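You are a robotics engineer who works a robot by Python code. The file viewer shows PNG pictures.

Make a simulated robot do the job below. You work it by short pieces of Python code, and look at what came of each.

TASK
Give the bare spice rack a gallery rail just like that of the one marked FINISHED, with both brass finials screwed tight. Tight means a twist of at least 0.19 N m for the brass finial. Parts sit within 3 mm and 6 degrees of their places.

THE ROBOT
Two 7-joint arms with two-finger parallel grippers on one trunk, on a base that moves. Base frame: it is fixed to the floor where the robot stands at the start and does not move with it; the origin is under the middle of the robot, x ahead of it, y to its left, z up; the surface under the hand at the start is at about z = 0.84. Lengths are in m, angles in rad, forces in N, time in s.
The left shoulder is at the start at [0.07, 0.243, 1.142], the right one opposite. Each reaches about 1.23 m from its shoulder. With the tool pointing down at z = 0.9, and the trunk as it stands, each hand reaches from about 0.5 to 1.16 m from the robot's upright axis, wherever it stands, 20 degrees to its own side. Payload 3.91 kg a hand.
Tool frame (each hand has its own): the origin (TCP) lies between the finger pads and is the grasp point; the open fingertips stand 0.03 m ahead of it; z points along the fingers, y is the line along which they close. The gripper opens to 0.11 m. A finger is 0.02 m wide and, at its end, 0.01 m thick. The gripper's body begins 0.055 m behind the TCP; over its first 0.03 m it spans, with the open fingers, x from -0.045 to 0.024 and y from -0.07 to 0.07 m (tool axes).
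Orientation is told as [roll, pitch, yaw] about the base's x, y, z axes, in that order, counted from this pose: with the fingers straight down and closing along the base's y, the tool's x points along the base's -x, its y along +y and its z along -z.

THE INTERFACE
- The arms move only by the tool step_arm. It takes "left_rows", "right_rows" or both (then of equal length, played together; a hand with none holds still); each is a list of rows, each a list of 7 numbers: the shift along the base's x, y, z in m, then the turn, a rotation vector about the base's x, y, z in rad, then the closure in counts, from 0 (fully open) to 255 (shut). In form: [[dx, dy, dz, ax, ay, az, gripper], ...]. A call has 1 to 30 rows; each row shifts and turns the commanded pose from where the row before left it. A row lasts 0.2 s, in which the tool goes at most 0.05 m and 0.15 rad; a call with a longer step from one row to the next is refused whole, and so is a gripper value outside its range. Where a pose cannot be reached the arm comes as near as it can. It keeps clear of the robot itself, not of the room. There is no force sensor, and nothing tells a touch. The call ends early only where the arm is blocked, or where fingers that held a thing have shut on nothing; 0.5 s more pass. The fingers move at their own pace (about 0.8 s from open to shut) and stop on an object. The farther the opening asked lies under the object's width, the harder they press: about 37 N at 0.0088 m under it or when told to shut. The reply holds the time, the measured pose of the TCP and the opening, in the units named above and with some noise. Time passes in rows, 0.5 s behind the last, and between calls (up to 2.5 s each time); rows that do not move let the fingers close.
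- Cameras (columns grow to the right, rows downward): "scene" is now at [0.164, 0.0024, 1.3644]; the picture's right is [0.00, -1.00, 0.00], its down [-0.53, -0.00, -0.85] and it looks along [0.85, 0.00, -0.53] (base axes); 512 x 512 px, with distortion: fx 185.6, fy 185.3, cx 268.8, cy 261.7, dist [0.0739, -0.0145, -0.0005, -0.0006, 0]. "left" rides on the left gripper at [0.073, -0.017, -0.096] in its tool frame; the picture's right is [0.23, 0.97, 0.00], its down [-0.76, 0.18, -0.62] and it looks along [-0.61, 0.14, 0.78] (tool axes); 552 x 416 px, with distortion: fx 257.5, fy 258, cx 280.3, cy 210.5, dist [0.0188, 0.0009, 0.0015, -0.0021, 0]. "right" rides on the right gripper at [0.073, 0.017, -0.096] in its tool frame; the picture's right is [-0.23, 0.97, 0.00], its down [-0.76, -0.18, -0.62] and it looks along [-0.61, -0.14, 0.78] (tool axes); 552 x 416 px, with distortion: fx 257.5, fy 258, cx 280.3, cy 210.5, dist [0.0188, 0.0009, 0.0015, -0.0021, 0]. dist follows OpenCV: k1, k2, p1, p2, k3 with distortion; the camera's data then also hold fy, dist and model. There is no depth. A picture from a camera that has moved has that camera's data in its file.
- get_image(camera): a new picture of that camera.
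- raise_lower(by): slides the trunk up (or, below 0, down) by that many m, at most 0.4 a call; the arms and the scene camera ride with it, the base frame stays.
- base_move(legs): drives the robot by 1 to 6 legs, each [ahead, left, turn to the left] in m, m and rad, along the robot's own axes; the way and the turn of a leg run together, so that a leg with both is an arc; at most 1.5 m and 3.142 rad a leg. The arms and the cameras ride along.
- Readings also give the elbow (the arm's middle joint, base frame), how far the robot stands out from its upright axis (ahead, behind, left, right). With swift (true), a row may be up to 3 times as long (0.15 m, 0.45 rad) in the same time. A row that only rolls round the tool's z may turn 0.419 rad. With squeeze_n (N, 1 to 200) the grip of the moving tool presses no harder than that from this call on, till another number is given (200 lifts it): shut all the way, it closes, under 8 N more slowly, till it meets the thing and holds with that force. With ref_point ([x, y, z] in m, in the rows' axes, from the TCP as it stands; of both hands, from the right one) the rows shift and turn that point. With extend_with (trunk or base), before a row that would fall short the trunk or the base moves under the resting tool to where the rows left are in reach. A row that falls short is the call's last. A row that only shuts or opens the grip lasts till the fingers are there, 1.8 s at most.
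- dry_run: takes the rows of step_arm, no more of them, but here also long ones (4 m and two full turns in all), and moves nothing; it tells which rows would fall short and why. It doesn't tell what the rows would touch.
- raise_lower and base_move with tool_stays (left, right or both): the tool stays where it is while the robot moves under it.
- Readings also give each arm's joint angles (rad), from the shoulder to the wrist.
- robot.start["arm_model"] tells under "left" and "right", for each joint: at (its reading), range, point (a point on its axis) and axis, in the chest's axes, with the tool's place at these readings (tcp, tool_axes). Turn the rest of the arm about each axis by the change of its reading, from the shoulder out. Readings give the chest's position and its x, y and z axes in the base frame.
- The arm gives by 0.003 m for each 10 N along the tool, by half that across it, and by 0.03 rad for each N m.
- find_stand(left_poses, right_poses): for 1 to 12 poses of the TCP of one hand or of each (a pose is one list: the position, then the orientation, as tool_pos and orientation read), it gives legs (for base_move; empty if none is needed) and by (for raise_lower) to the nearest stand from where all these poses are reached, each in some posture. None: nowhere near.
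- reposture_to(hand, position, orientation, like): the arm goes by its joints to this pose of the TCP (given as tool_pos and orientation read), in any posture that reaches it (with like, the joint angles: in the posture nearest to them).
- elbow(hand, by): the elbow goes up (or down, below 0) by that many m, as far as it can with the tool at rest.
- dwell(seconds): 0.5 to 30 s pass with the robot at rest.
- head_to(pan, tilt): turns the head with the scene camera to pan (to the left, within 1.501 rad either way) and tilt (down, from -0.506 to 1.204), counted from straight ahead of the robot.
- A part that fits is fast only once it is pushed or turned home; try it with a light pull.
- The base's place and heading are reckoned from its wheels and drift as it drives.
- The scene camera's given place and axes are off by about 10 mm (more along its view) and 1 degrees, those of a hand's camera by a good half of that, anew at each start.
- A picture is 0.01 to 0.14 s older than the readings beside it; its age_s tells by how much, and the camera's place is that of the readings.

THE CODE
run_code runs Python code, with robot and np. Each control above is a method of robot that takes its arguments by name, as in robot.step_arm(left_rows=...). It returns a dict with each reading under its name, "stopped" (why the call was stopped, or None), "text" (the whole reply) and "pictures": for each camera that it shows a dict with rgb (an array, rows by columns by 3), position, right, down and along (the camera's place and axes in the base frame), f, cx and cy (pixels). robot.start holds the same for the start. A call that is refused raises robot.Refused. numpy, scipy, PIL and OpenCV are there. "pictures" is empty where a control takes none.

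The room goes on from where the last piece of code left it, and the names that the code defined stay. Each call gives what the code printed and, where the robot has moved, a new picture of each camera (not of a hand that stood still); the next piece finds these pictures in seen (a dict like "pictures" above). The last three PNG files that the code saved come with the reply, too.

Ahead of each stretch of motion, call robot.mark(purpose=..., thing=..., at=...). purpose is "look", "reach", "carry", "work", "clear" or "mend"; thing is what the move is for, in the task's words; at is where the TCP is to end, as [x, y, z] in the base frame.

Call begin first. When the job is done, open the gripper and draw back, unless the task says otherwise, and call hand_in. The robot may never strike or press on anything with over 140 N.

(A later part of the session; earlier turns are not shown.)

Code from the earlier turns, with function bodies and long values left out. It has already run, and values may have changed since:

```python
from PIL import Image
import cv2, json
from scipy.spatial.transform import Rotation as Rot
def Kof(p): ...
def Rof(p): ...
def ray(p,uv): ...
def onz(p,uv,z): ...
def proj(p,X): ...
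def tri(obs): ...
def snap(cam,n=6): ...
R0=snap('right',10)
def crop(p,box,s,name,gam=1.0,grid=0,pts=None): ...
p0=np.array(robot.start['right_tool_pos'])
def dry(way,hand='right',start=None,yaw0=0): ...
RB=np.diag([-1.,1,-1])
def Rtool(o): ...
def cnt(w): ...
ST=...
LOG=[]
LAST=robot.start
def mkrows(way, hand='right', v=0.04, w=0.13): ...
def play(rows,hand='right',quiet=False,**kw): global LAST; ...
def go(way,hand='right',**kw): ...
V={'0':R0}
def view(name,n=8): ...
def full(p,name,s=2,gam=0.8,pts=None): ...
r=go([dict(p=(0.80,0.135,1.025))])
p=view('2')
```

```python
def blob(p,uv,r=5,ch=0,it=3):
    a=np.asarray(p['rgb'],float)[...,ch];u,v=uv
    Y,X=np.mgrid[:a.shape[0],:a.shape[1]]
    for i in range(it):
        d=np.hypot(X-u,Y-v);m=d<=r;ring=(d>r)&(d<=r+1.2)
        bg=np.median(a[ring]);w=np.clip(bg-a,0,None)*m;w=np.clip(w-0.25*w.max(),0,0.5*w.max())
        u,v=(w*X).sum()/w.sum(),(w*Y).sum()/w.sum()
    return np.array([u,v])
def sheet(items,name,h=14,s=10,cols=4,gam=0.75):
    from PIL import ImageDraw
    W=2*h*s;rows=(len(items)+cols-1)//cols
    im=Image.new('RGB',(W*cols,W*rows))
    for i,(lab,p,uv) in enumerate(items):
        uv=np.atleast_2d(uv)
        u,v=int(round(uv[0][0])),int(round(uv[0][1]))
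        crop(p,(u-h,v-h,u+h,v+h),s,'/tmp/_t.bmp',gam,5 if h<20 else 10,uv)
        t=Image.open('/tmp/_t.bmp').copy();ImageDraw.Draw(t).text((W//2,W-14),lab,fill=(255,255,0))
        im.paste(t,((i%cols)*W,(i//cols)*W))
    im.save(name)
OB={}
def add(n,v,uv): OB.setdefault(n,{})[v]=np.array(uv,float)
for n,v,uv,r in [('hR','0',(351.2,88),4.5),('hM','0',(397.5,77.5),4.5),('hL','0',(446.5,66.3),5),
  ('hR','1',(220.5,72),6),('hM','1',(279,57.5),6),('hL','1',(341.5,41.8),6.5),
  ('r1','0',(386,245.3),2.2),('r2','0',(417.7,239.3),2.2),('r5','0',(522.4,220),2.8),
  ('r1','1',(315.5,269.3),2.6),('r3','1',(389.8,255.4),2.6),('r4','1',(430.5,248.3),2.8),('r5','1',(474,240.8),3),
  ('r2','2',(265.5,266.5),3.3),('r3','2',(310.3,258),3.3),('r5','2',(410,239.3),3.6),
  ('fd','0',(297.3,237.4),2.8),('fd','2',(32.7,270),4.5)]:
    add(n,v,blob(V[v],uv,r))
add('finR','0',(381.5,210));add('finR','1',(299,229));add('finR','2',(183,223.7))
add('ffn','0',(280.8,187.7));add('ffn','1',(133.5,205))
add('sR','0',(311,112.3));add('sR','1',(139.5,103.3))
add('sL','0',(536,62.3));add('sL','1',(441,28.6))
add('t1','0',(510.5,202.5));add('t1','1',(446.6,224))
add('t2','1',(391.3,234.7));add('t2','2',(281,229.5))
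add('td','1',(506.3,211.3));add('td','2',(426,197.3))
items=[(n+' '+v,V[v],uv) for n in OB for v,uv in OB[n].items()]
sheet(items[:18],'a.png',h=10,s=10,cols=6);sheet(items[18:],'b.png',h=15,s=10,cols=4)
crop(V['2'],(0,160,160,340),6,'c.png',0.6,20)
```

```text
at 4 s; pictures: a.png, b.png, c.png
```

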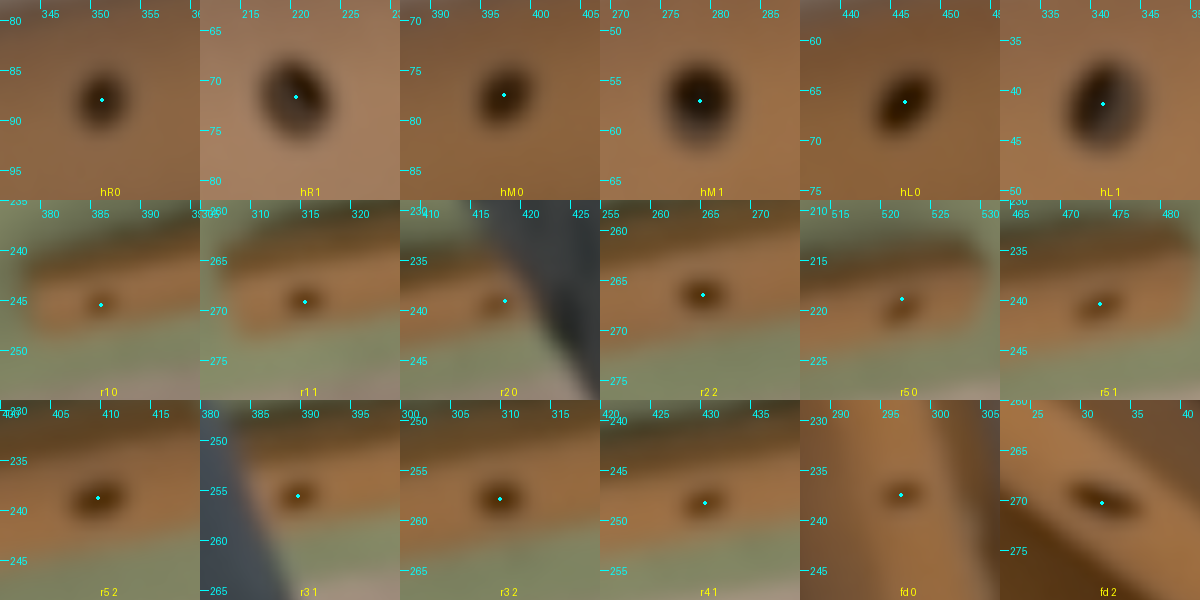

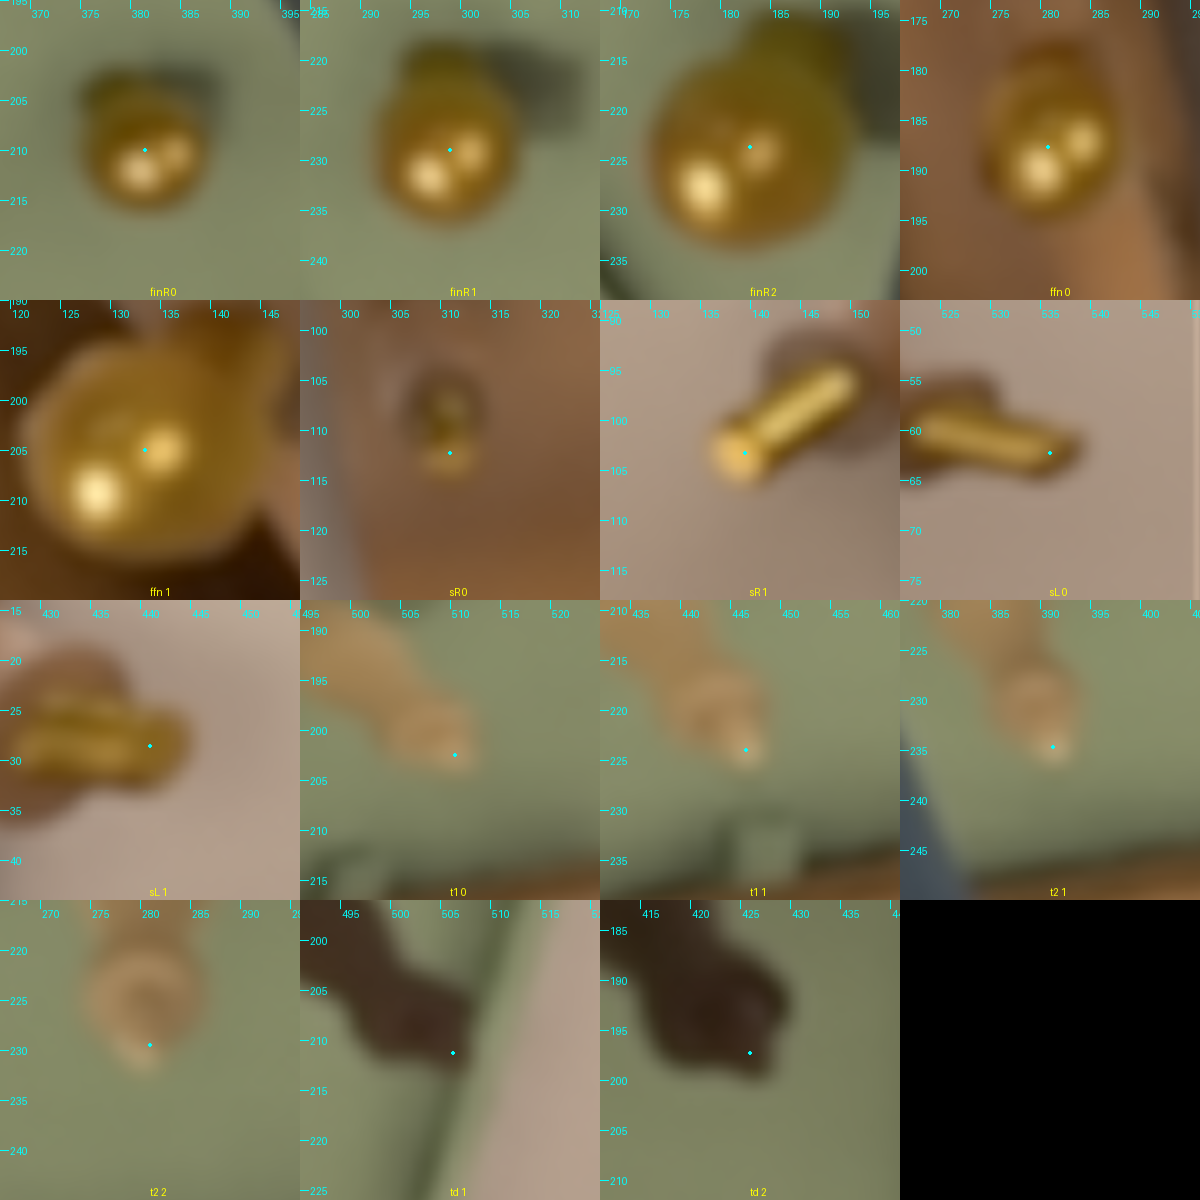

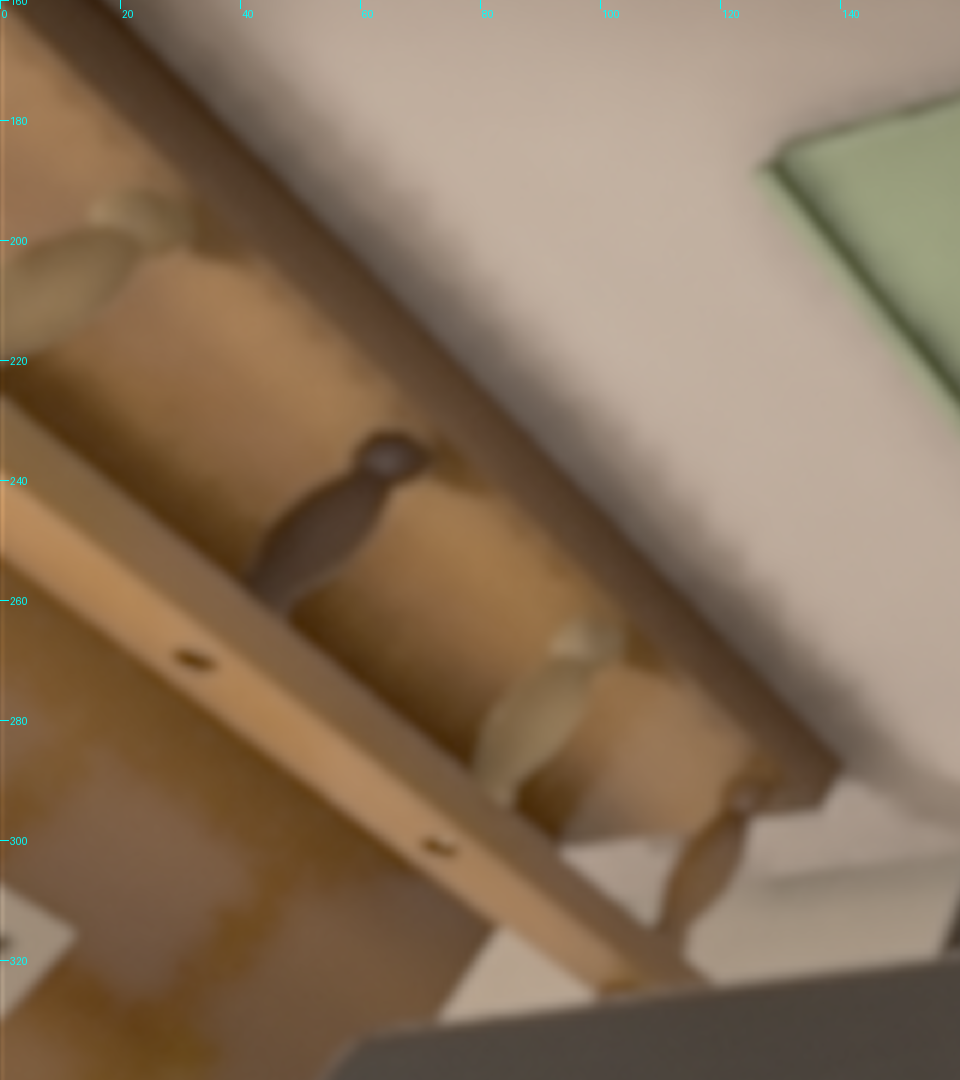

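```python
add('r5','0',(522.3,219.8));add('r5','1',(473.9,240.7));add('r5','2',(409.7,239.0));add('r2','0',(417.8,239.2))
add('hR','1',(220.6,71.9));add('hM','1',(278.9,57.5));add('hL','1',(341.7,41.6));add('sR','1',(138.9,103.5));add('t2','2',(280.3,230.2));add('td','2',(426.3,197.8));add('fd','2',(32.4,270))
add('finR','0',(381.4,209.7));add('finR','1',(298.7,229));add('finR','2',(183.1,224))
sheet([('0 A',V['0'],(183,207)),('0 B',V['0'],(399,165)),('2 A',V['2'],(238,195)),('2 B',V['2'],(329,178))],'a.png',h=28,s=10,cols=2,gam=0.55)
```

```text
at 4 s; pictures: a.png
```

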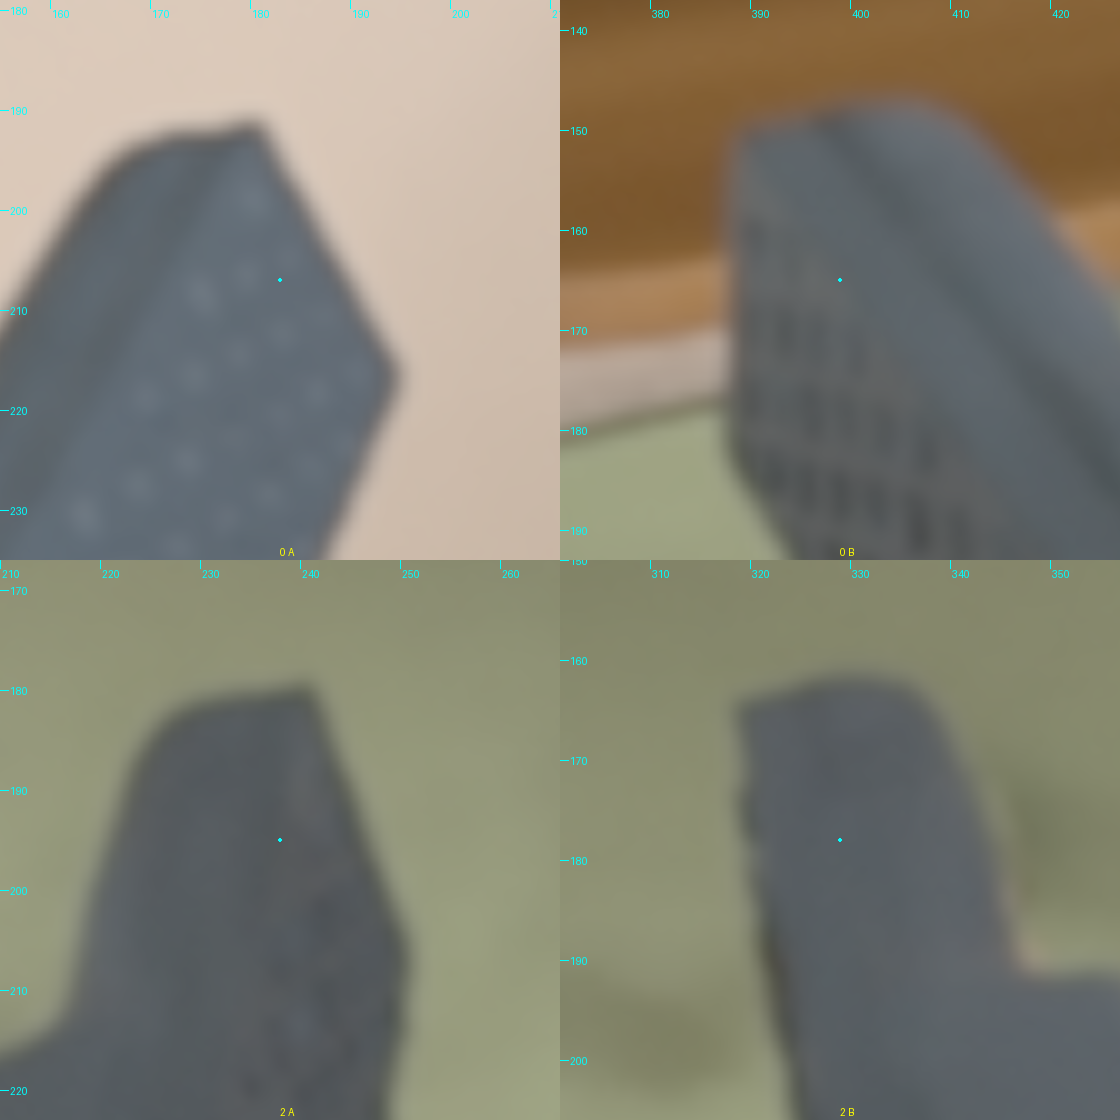

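```python
from scipy.optimize import least_squares
a_=np.radians(13.19);t_=np.radians(38.54)
rt=np.array([-np.sin(a_),np.cos(a_),0]);al=np.array([-np.sin(t_)*np.cos(a_),-np.sin(t_)*np.sin(a_),np.cos(t_)]);dn=np.cross(al,rt)
Rct0=np.stack([rt,dn,al],1);tct0=np.array([0.073,0.0171,-0.096])
def orth(M):
    U,s,Vt=np.linalg.svd(M);return U@Vt
def toolpose(p):
    Rt=orth(Rof(p))@Rct0.T;return np.array(p['position'])-Rt@tct0,Rt
for k,p in V.items():
    a,b=toolpose(p);print(k,a,Rot.from_matrix(b@RB).as_euler('xyz'),p['rd']['right_tool_pos'],p['rd']['right_orientation'])
KR=Kof(R0);DR=np.array(R0['dist'])
def pc(c):
    c=np.atleast_2d(c);x=c[:,0]/c[:,2];y=c[:,1]/c[:,2];r2=x*x+y*y;k1,k2,p1,p2,k3=DR
    f=1+k1*r2+k2*r2*r2
    return np.stack([KR[0,0]*(x*f+2*p1*x*y+p2*(r2+2*x*x))+KR[0,2],KR[1,1]*(y*f+p1*(r2+2*y*y)+2*p2*x*y)+KR[1,2]],1)
# finger corners: (sx, y, uv)
FO=[(1,-0.055,(181.2,190.6)),(-1,-0.055,(195.8,216.5)),(1,0.055,(387.6,149.7)),(-1,0.055,(387.4,182.6)),
    (1,-0.0199,(241.5,178.9)),(-1,-0.0199,(251.3,206)),(1,0.0199,(318,164.0))]
FIX={}
def BA(verbose=True,sp=0.0005,sr=0.001,extra=None):
    global Rct,tct,PT,VP,FG
    names=[n for n in OB if len(OB[n])>=2];vs=sorted({v for n in names for v in OB[n]})
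    X0=[tri([(V[v],uv) for v,uv in OB[n].items()])[0] for n in names]
    TP={v:toolpose(V[v]) for v in vs}
    x0=np.concatenate([np.zeros(6),[0.01,0.03,0.0],np.zeros(6*len(vs)),np.ravel(X0)])
    def unpack(x):
        R=Rot.from_rotvec(x[:3]).as_matrix()@Rct0;t=tct0+x[3:6];vp={}
        for i,v in enumerate(vs):
            d=x[9+6*i:15+6*i];vp[v]=(TP[v][0]+d[:3],Rot.from_rotvec(d[3:]).as_matrix()@TP[v][1])
        return R,t,vp,dict(zip(names,x[9+6*len(vs):].reshape(-1,3)))
    def res(x,show=False):
        R,t,vp,pt=unpack(x);o=[x[:3]/0.01,x[3:6]/0.006,[(x[6]-0.01)/0.001,(x[7]-0.03)/0.001,x[8]/0.0005]]
        d=x[9:9+6*len(vs)].reshape(-1,6);o+=[d[:,:3].ravel()/sp,d[:,3:].ravel()/sr]
        for sx,y,uv in FO:
            e=pc((np.array([sx*x[6],y+np.sign(y)*x[8],x[7]])-t)@R)[0]-uv;o.append(e/0.5)
            if show and verbose>1:print('F',sx,y,e)
        for n in names:
            s=''
            for v,uv in OB[n].items():
                e=pc(((pt[n]-vp[v][0])@vp[v][1]-t)@R)[0]-uv;o.append(e/0.3);s+=' %s:(%.1f,%.1f)'%(v,*e)
            if show:print(n,pt[n],s)
        if extra: o.append(extra(pt))
        return np.concatenate(o)
    s=least_squares(res,x0,loss='soft_l1',f_scale=2.,x_scale=0.001)
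    Rct,tct,VP,PT=unpack(s.x);FG=s.x[6:9]
    if verbose:
        res(s.x,True);C=np.sqrt(np.diag(np.linalg.inv(s.jac.T@s.jac)))
        print('he',s.x[:9],'\nsd',C[:9],'cost',s.cost)
        for i,v in enumerate(vs):print(v,s.x[9+6*i:15+6*i]*1000)
BA(2)
```

```text
0 [ 0.6212 -0.1619  1.1928] [-0.0007  0.0002 -0.0011] [0.6207, -0.1623, 1.1918] [-0.002, 0.001, -0.001]
1 [0.6991 0.0002 1.0902] [-0.0055  0.0006  0.0002] [0.6976, 0.0011, 1.0917] [-0.005, 0.001, -0.001]
2 [0.7987 0.1349 1.0244] [-0.006   0.0044 -0.0004] [0.7989, 0.1342, 1.0251] [-0.008, 0.004, -0.003]
F 1 -0.055 [ 0.0389 -0.0497]
F -1 -0.055 [-0.0503 -0.0551]
F 1 0.055 [0.4836 0.2879]
F -1 0.055 [-0.3674 -0.3927]
F 1 -0.0199 [-0.1216 -0.0793]
F -1 -0.0199 [0.3864 0.4192]
F 1 0.0199 [-0.3402 -0.1319]
hR [ 0.6643 -0.0652  0.855 ]  0:(-0.0,0.1) 1:(0.0,-0.1)
hM [0.6649 0.0022 0.8562]  0:(-0.0,0.1) 1:(0.0,-0.1)
hL [0.6655 0.0697 0.8565]  0:(-0.0,0.0) 1:(0.0,-0.0)
r1 [ 1.0174 -0.0085  0.8643]  0:(-0.0,-0.1) 1:(0.0,0.1)
r2 [1.0112 0.0595 0.8651]  0:(0.0,0.0) 2:(-0.0,-0.0)
r5 [0.9983 0.2631 0.863 ]  0:(-0.2,-0.1) 1:(0.2,0.1) 2:(-0.1,0.0)
r3 [1.008  0.1271 0.8633]  1:(0.0,0.0) 2:(-0.0,-0.0)
fd [ 0.9011 -0.1964  0.9143]  0:(-0.0,-0.1) 2:(0.0,0.0)
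finR [ 0.9065 -0.0207  0.8674]  0:(0.1,0.2) 1:(-0.1,-0.2) 2:(0.0,-0.0)
ffn [ 0.7664 -0.1985  0.9346]  0:(-0.0,-0.3) 1:(0.0,0.2)
sR [ 0.6641 -0.133   0.9246]  0:(-0.0,0.4) 1:(0.0,-0.2)
sL [0.6659 0.136  0.9254]  0:(0.1,-0.3) 1:(-0.1,0.2)
t1 [0.8954 0.1806 0.9155]  0:(0.0,0.1) 1:(-0.0,-0.1)
t2 [0.8985 0.1091 0.9175]  1:(0.0,-0.0) 2:(-0.0,0.0)
td [0.8914 0.2526 0.9122]  1:(-0.0,0.1) 2:(0.0,-0.1)
he [ 0.0084  0.0069 -0.0054  0.0026  0.      0.0062  0.0096  0.0298  0.0008] 
sd [0.0031 0.0043 0.0024 0.0007 0.0005 0.0013 0.0001 0.001  0.0003] cost 9.02148403041335
0 [ 0.0363 -0.0864 -0.0306 -0.2684  0.1482  0.1644]
1 [-0.0953  0.1718 -0.0107  0.3886 -0.072  -0.1803]
2 [ 0.0586 -0.0835  0.0413 -0.1716 -0.0493  0.0301]
at 4 s; pictures: none, as the robot has not moved
```

```python
def cam(v):
    p=V[v];tp,tR=VP[v] if v in VP else toolpose(p)
    q=dict(p);R=tR@Rct;q['position']=tp+tR@tct;q['right'],q['down'],q['along']=R.T;return q
def show(v):
    a,b=toolpose(V[v]);print('true tcp',a,Rot.from_matrix(b@RB).as_euler('xyz'),'err mm',(a-V[v]['cmd'][0])*1000);return a,b
robot.mark(purpose='reach',thing='dark spindle',at=[0.891,0.252,0.902])
r=go([dict(p=(0.865,0.219,0.99),o=(0.004,-0.003,0)),dict(p=(0.891,0.252,0.958),o=(0.006,-0.005,0),v=0.03)])
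p=view('3');full(p,'a.png');show('3')
crop(p,(240,110,330,210),10,'b.png',0.55,10)
```

```text
stopped None | cmd [0.891 0.252 0.958] [ 0.006 -0.005  0.   ] 
  meas [0.8893, 0.2513, 0.9575] [0.003, -0.004, -0.001] err mm [-1.7 -0.7 -0.5] w 0.0398 
  q [1.585, -0.052, -1.557, 1.028, -1.576, 1.576, -2.061] chest [0.0118, 0.006, 1.1415]
true tcp [0.889  0.2518 0.9581] [ 0.0022 -0.006  -0.0017] err mm [-1.9512 -0.2124  0.1042]
at 5 s; pictures: scene, right, a.png, b.png
```

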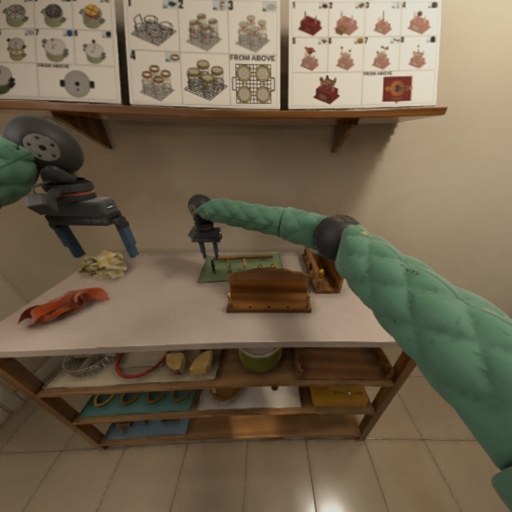

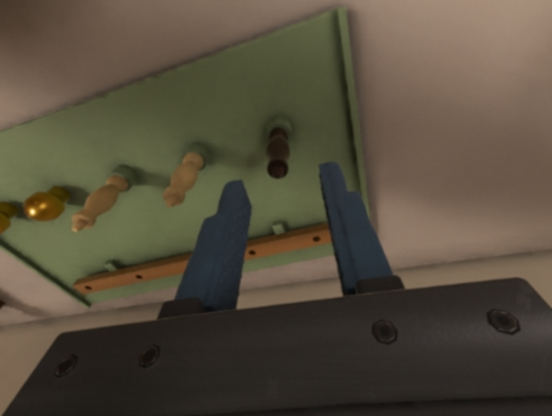

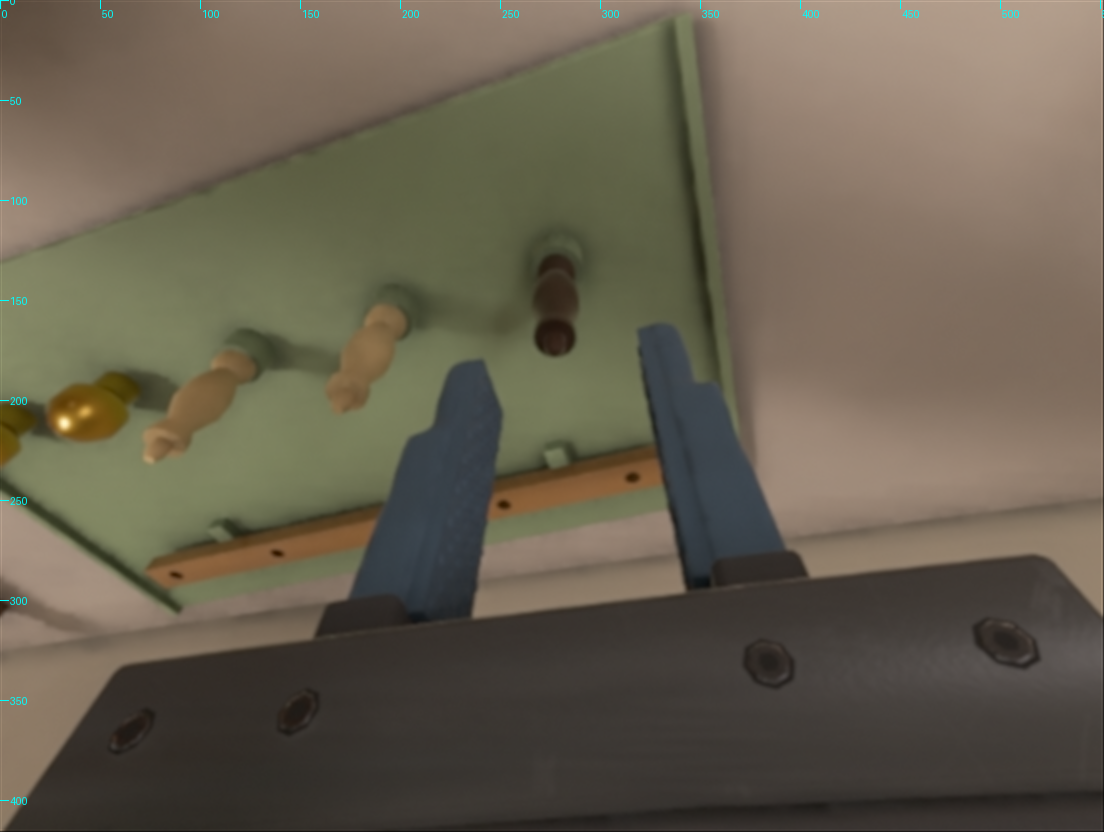

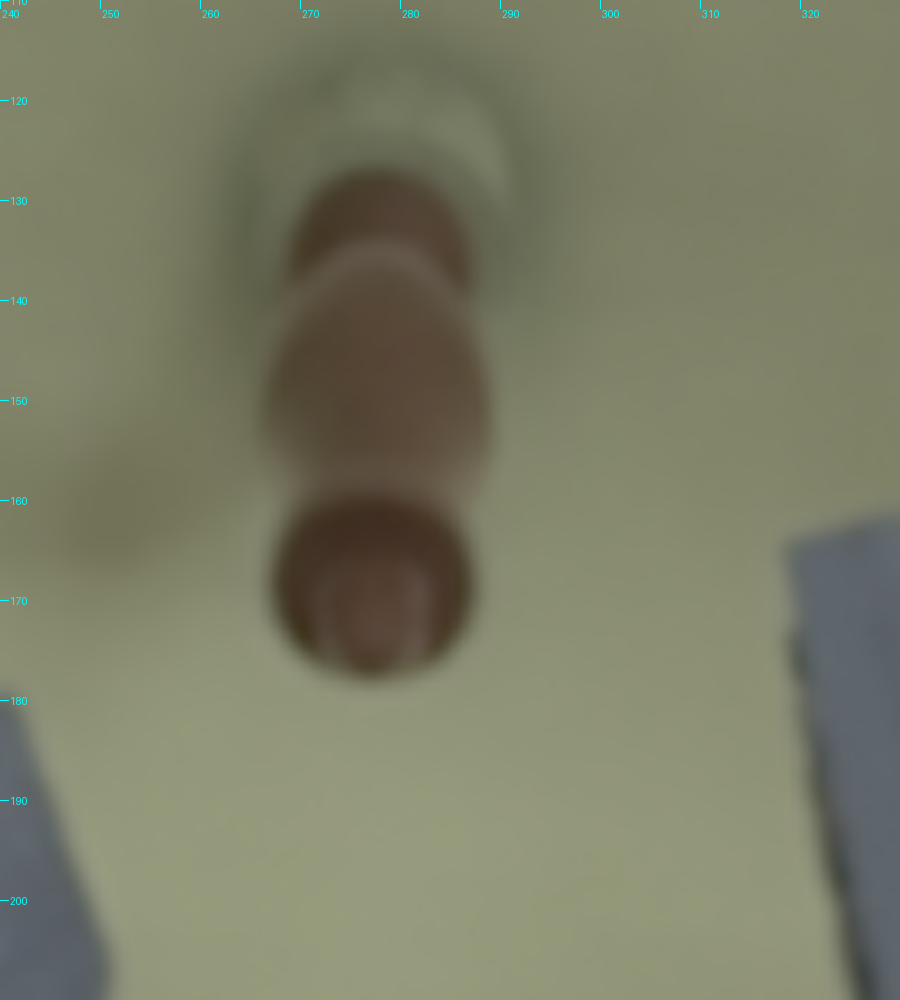

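```python
for n,uv,r in [('r1',(88.3,287.3),3.3),('r2',(138.7,276.5),3.8),('r4',(252,252.3),4.3),('r5',(316.3,238.8),4.8)]:
    add(n,'3',blob(V['3'],uv,r))
add('t1','3',(170,203.3));add('t2','3',(75,228.7));add('td','3',(277.2,175))
sheet([(n,V['3'],OB[n]['3']) for n in ['r1','r2','r4','r5','t1','t2','td']],'a.png',h=14,s=10,cols=4)
crop(V['3'],(0,130,220,250),6,'b.png',0.7,20)
BA()
```

```text
hR [ 0.6643 -0.0646  0.8554]  0:(-0.0,0.1) 1:(0.0,-0.1)
hM [0.6648 0.0027 0.8568]  0:(-0.0,0.1) 1:(0.0,-0.1)
hL [0.6654 0.07   0.8571]  0:(-0.0,0.1) 1:(0.0,-0.1)
r1 [ 1.0156 -0.0078  0.8662]  0:(0.0,-0.2) 1:(-0.0,0.0) 3:(0.0,0.1)
r2 [1.0102 0.06   0.8665]  0:(-0.1,0.1) 2:(0.1,0.0) 3:(-0.0,-0.1)
r5 [0.9959 0.2621 0.8659]  0:(-0.2,-0.1) 1:(0.1,0.0) 2:(0.2,0.0) 3:(-0.1,0.0)
r3 [1.0059 0.1272 0.8657]  1:(-0.0,-0.0) 2:(0.0,0.0)
r4 [1.0008 0.1945 0.8659]  1:(0.0,0.1) 3:(-0.0,-0.1)
fd [ 0.9012 -0.1955  0.9145]  0:(-0.0,-0.1) 2:(0.0,0.1)
finR [ 0.906  -0.0201  0.8685]  0:(0.1,0.3) 1:(-0.0,-0.1) 2:(0.0,-0.1)
ffn [ 0.7662 -0.1978  0.935 ]  0:(-0.0,-0.4) 1:(0.0,0.3)
sR [ 0.6641 -0.1325  0.9249]  0:(-0.0,0.4) 1:(0.0,-0.2)
sL [0.6657 0.1361 0.9262]  0:(0.1,-0.2) 1:(-0.0,0.1)
t1 [0.8923 0.1793 0.9185]  0:(0.2,-0.2) 1:(-0.2,-0.4) 3:(0.0,0.2)
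t2 [0.897  0.1091 0.9196]  1:(0.1,-0.0) 2:(-0.1,-0.0) 3:(0.0,0.0)
td [0.8873 0.2493 0.9177]  1:(0.2,0.5) 2:(-0.3,0.1) 3:(0.1,-0.2)
he [ 0.0069  0.0059 -0.0064  0.0027 -0.0002  0.0062  0.0096  0.0298  0.0008] 
sd [0.0027 0.0035 0.0021 0.0006 0.0004 0.0013 0.0001 0.001  0.0003] cost 14.318513012779825
0 [ 0.041   0.009  -0.1594 -0.3013  0.2393  0.4527]
1 [-0.257   0.2498  0.2387  0.6982 -0.0619 -0.5178]
2 [ 0.2983 -0.613  -0.0187 -0.1914 -0.2145 -0.0262]
3 [-0.0781  0.2819 -0.0561 -0.2096  0.0539  0.14  ]
at 5 s; pictures: a.png, b.png
```

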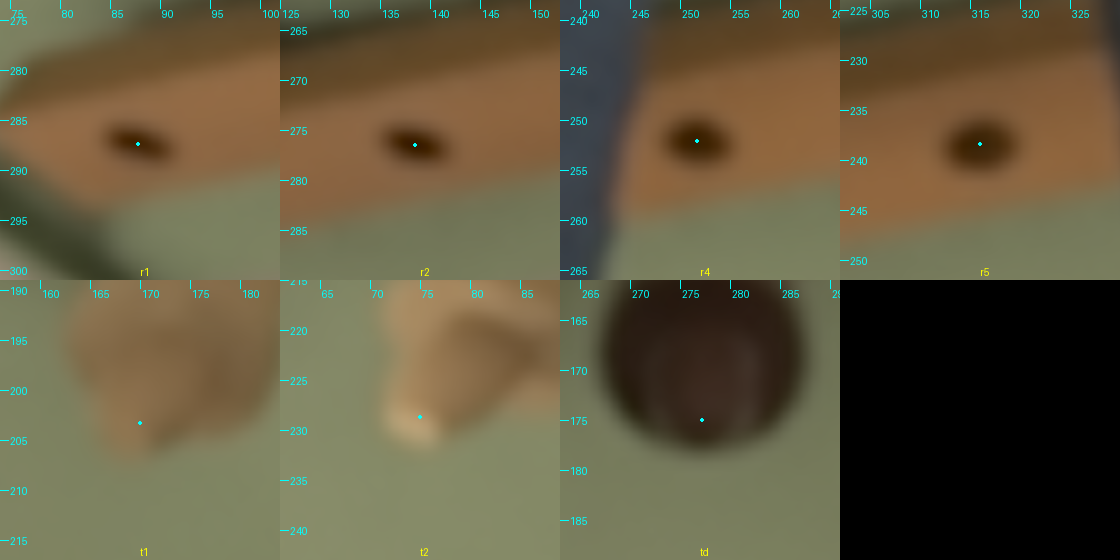

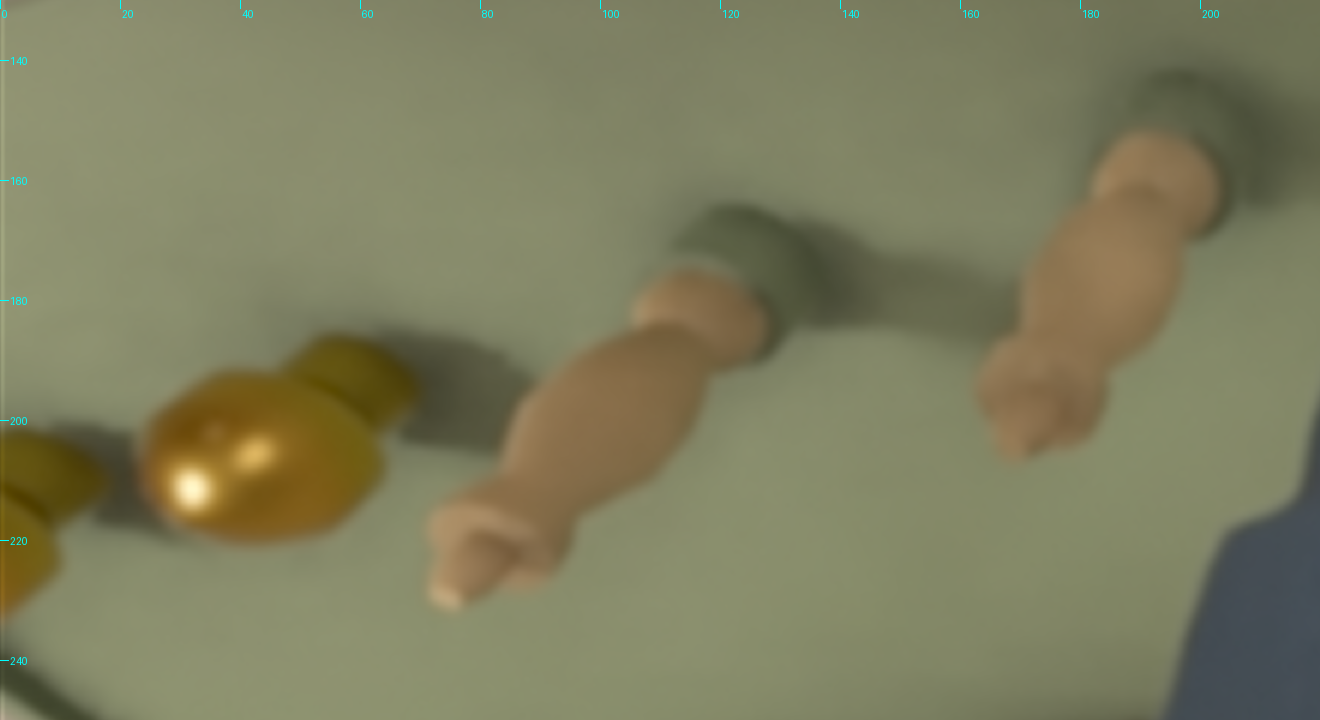

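```python
def contour(p,box,fn,thr,seed,s=4):
    a=np.asarray(p['rgb'],float);f=fn(a).astype(np.float32);x0,y0,x1,y1=box
    M=np.array([[s,0,-x0*s],[0,s,-y0*s]],float)
    b=cv2.warpAffine(f,M,((x1-x0)*s,(y1-y0)*s),flags=cv2.INTER_CUBIC)
    cs,_=cv2.findContours((b>thr).astype(np.uint8),cv2.RETR_EXTERNAL,cv2.CHAIN_APPROX_NONE)
    sd=(float((seed[0]-x0)*s),float((seed[1]-y0)*s))
    c=max(cs,key=lambda c:cv2.pointPolygonTest(c,sd,True))
    return c[::3,0]/s+[x0,y0]
def rays(c,uv):
    n=cv2.undistortPoints(np.array(uv,float).reshape(-1,1,2),Kof(c),np.array(c['dist'],float))[:,0]
    d=np.c_[n,np.ones(len(n))]@Rof(c).T;return np.array(c['position']),d/np.linalg.norm(d,axis=1)[:,None]
rg=lambda a:a[...,0]-a[...,1]
def spc(v,X):
    c=cam(v);uv=proj(c,X)[0];a=rg(np.asarray(V[v]['rgb'],float));u,w=int(uv[0]),int(uv[1])
    fg=np.median(a[w-2:w+3,u-2:u+3]);bg=np.median(a[w-30:w+30,max(u-30,0):u+30])
    return contour(V[v],(u-40,w-40,u+40,w+40),rg,(fg+bg)/2,uv)
SC={}
for n,vs in [('td','23'),('t1','013'),('t2','123')]:
    for v in vs: SC[n,v]=spc(v,PT[n]-[0,0,0.035])
# dark one by brightness
for v in '123':
    uv=proj(cam(v),PT['td']-[0,0,0.035])[0];u,w=int(uv[0]),int(uv[1]);a=V[v]['rgb'][...,1]
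    SC['td',v]=contour(V[v],(u-30,w-30,u+30,w+32),lambda a:-a[...,1],-(np.median(a[w-2:w+3,u-2:u+3])*0.55+0.45*np.median(a[w-25:w+25,u-25:u+25])),uv)
ZS=np.linspace(-0.045,0.04,341)
def prof(q,tenon=False):
    rb,hb,zb,r1,h1,z1,r2,h2,z2,ztop,rt0,rt1=q
    def el(r,h,z):
        t=1-((ZS-z)/h)**2;return np.where(t>0,r*np.sqrt(np.clip(t,0,None)),-np.abs(t)*0.01)
    r=np.maximum(np.maximum(el(rb,hb,zb),el(r1,h1,z1)),el(r2,h2,z2))
    t=np.where(ZS<=ztop,rt0+(rt1-rt0)*np.clip((ZS-(ztop-0.006))/0.006,0,1),rt1-(ZS-ztop)*8);t=np.where(ZS>0,t,-1)
    return np.maximum(r,t)
def sil(o,d,X,tilt,r,ZS=ZS):
    t=(X[2]+ZS[None,:]-o[2])/d[:,2:3]
    dx=o[0]+d[:,0:1]*t-X[0]-tilt[0]*ZS;dy=o[1]+d[:,1:2]*t-X[1]-tilt[1]*ZS
    return (np.hypot(dx,dy)-r).min(1)*np.sqrt(np.abs(d[:,2]))
RY={k:rays(cam(k[1]),c) for k,c in SC.items()}
nm=['td','t1','t2']
q0=np.array([0.0078,0.02,0,0.0065,0.004,-0.021,0.0065,0.004,0.021,0.034,0.003,0.0015])
def res(x):
    r=prof(x[:12]);o=[[x[2]/1e-5],(x[:12]-q0)/0.003]
    for (n,v),(oo,d) in RY.items():
        i=nm.index(n);o.append(sil(oo,d,x[12+5*i:15+5*i],x[15+5*i:17+5*i],r)/0.0004)
    return np.concatenate(o)
x0=np.concatenate([q0]+[np.r_[PT[n]-[0,0,0.034],0,0] for n in nm])
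s=least_squares(res,x0,loss='soft_l1',x_scale=0.001,diff_step=None)
print(s.x[:12]*1000,'\n',s.x[12:].reshape(3,5),np.std(s.fun));QS=s.x[:12];SPX=dict(zip(nm,s.x[12:].reshape(3,5)))
sheet([(n+v,V[v],np.vstack([c.mean(0),c])) for (n,v),c in SC.items()],'a.png',h=35,s=5,cols=3)
```

```text
[  7.446   17.0708  -0.0017   7.2001   5.555  -22.4525   6.1203   5.2647  23.516   31.5      4.9777   2.4037] 
 [[ 0.887   0.2491  0.8858 -0.0011  0.0025]
 [ 0.8917  0.1791  0.8874  0.0041 -0.0021]
 [ 0.8965  0.1092  0.8878  0.0009 -0.001 ]] 1.0294561838097276
at 5 s; pictures: a.png
```

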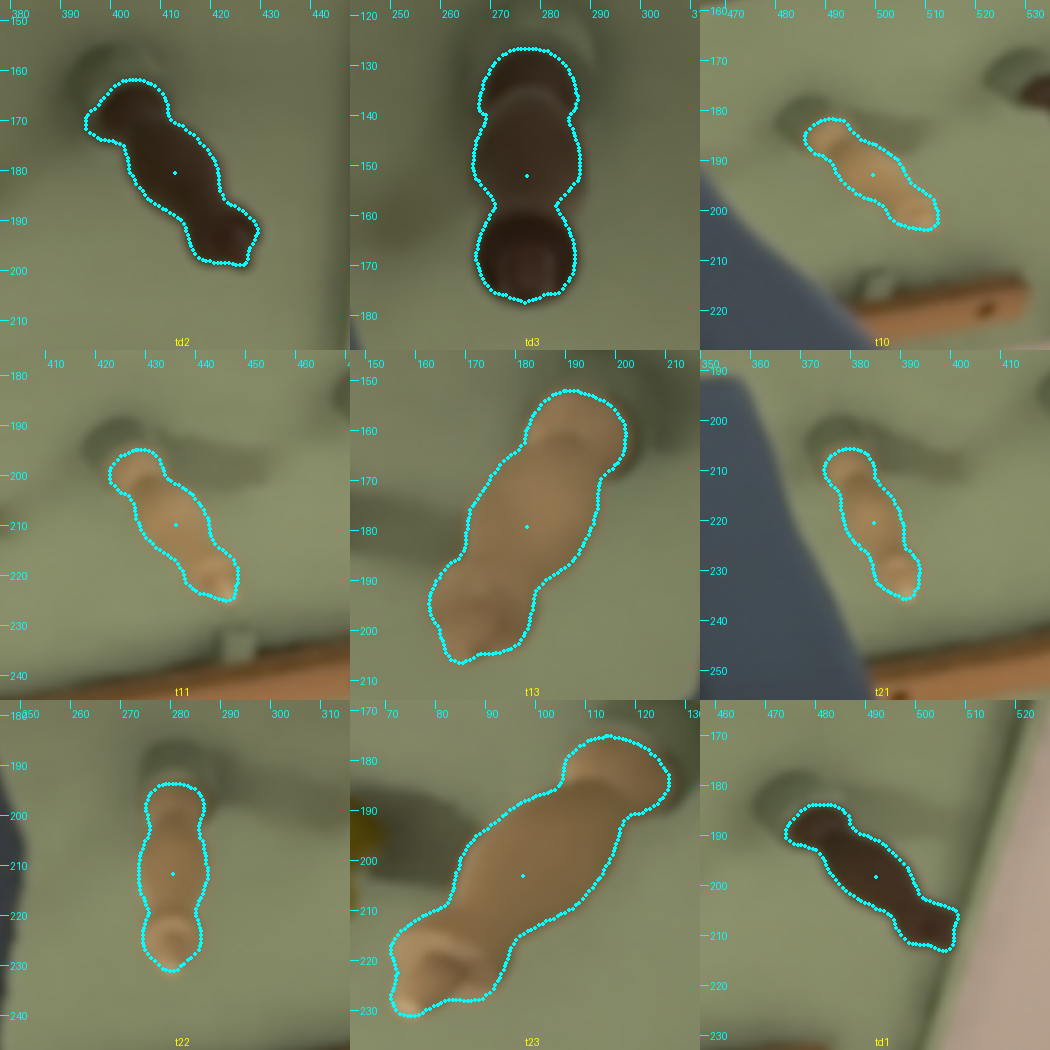

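```python
r=go([dict(p=(0.8885,0.2493,0.903),o=(0.004,0.0,0),g=cnt(0.03),v=0.02)])
p=view('4');full(p,'a.png');show('4')
c=cam('4');X=SPX['td'][:3].copy();X[2]=0.887
crop(p,(240,140,340,270),8,'b.png',0.55,10,proj(c,[X+[0,0,z] for z in (-0.0225,0,0.0235,0.032)]))
```

```text
stopped None | cmd [0.8885 0.2493 0.903 ] [0.004 0.    0.   ] 
  meas [0.8867, 0.2476, 0.9038] [0.002, 0.004, 0.0] err mm [-1.8 -1.7  0.8] w 0.0297 
  q [1.532, -0.049, -1.585, 1.03, -1.599, 1.532, -2.061] chest [0.0109, 0.0057, 1.1401]
true tcp [0.8868 0.2484 0.9031] [ 0.001   0.0042 -0.0001] err mm [-1.7015 -0.9058  0.0794]
at 7 s; pictures: scene, right, a.png, b.png
```

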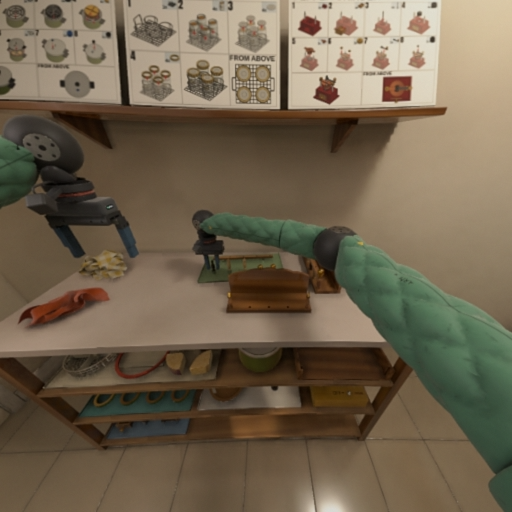

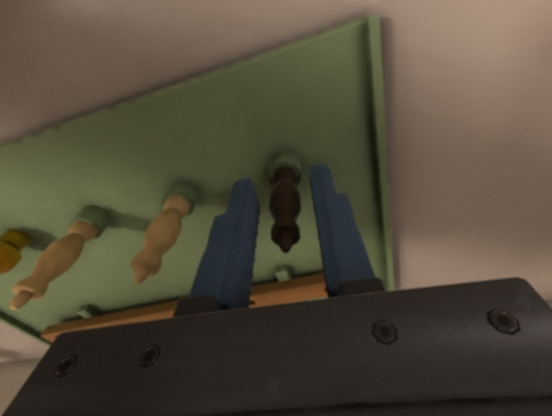

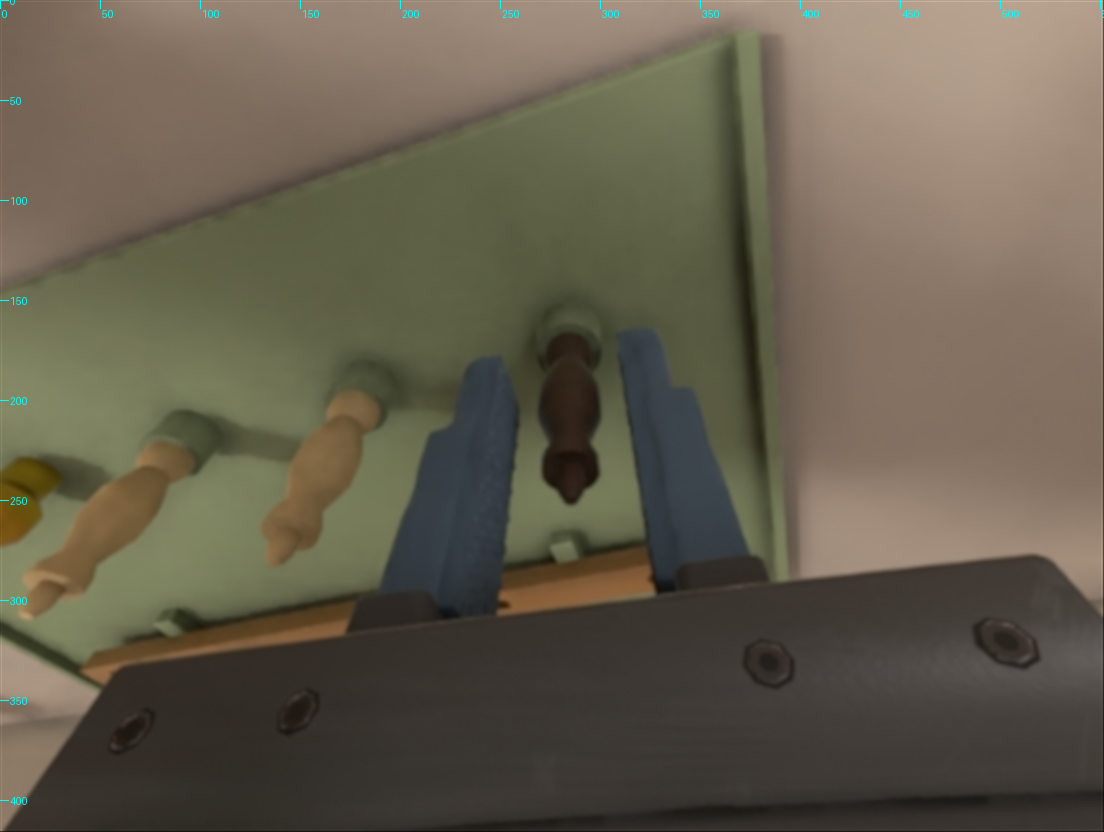

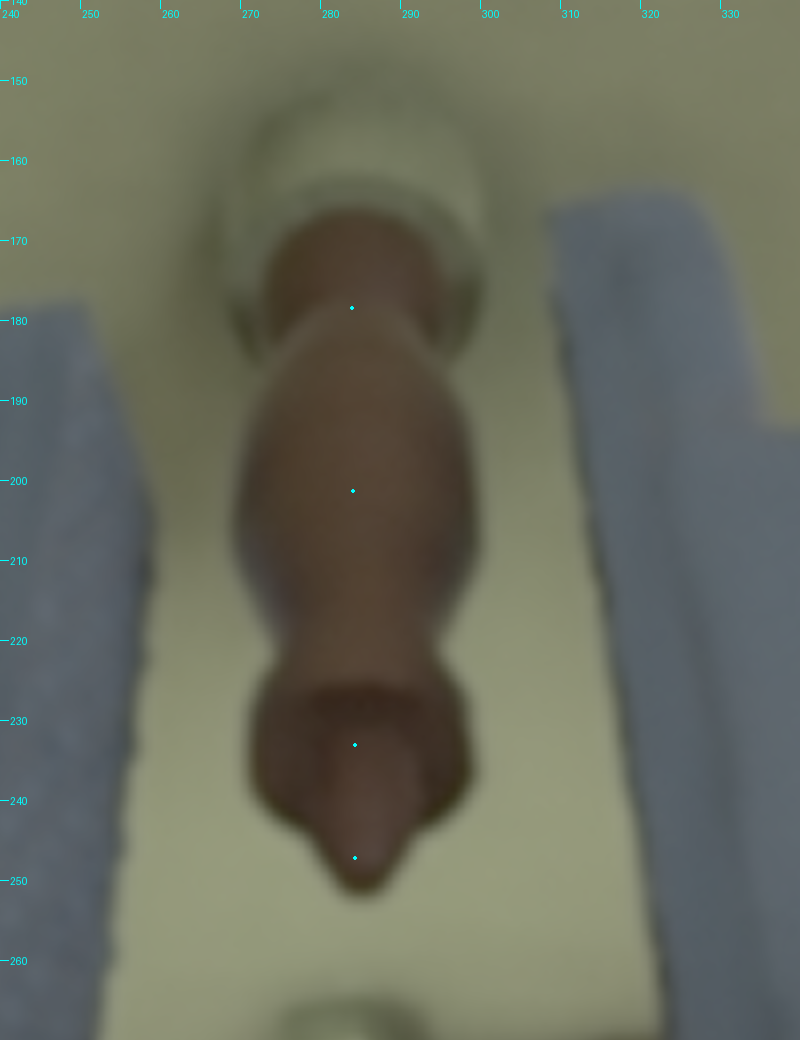

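```python
r=go([dict(p=(0.8885,0.2501,0.903),g=cnt(0.022),n=1),dict(g=255,n=1),dict(n=1)],squeeze_n=30)
p=view('5');show('5')
robot.mark(purpose='carry',thing='dark spindle',at=[0.665,0.003,0.900])
r=go([dict(p=(0.8885,0.2501,0.923),v=0.007),dict(p=(0.885,0.247,0.96),v=0.02)])
p=view('6');show('6')
crop(V['5'],(240,140,340,270),8,'a.png',0.55,10);crop(V['6'],(240,100,340,270),7,'b.png',0.55,10)
```

```text
stopped None | cmd [0.8885 0.2501 0.903 ] [0.004 0.    0.   ] 
  meas [0.8881, 0.2497, 0.9041] [0.002, 0.002, 0.0] err mm [-0.4 -0.4  1.1] w 0.015 
  q [1.534, -0.051, -1.585, 1.028, -1.599, 1.531, -2.061] chest [0.011, 0.0055, 1.1401]
true tcp [0.887  0.2496 0.9032] [ 0.0023  0.001  -0.0013] err mm [-1.5159 -0.479   0.1905]
stopped None | cmd [0.885 0.247 0.96 ] [0.004 0.    0.   ] 
  meas [0.8829, 0.2466, 0.962] [0.002, 0.002, 0.0] err mm [-2.1 -0.4  2. ] w 0.015 
  q [1.588, -0.038, -1.555, 1.052, -1.567, 1.583, -2.049] chest [0.0107, 0.0055, 1.1401]
true tcp [0.883  0.2464 0.9612] [0.0027 0.0016 0.0006] err mm [-2.046  -0.6011  1.2365]
at 10 s; pictures: scene, right, a.png, b.png
```

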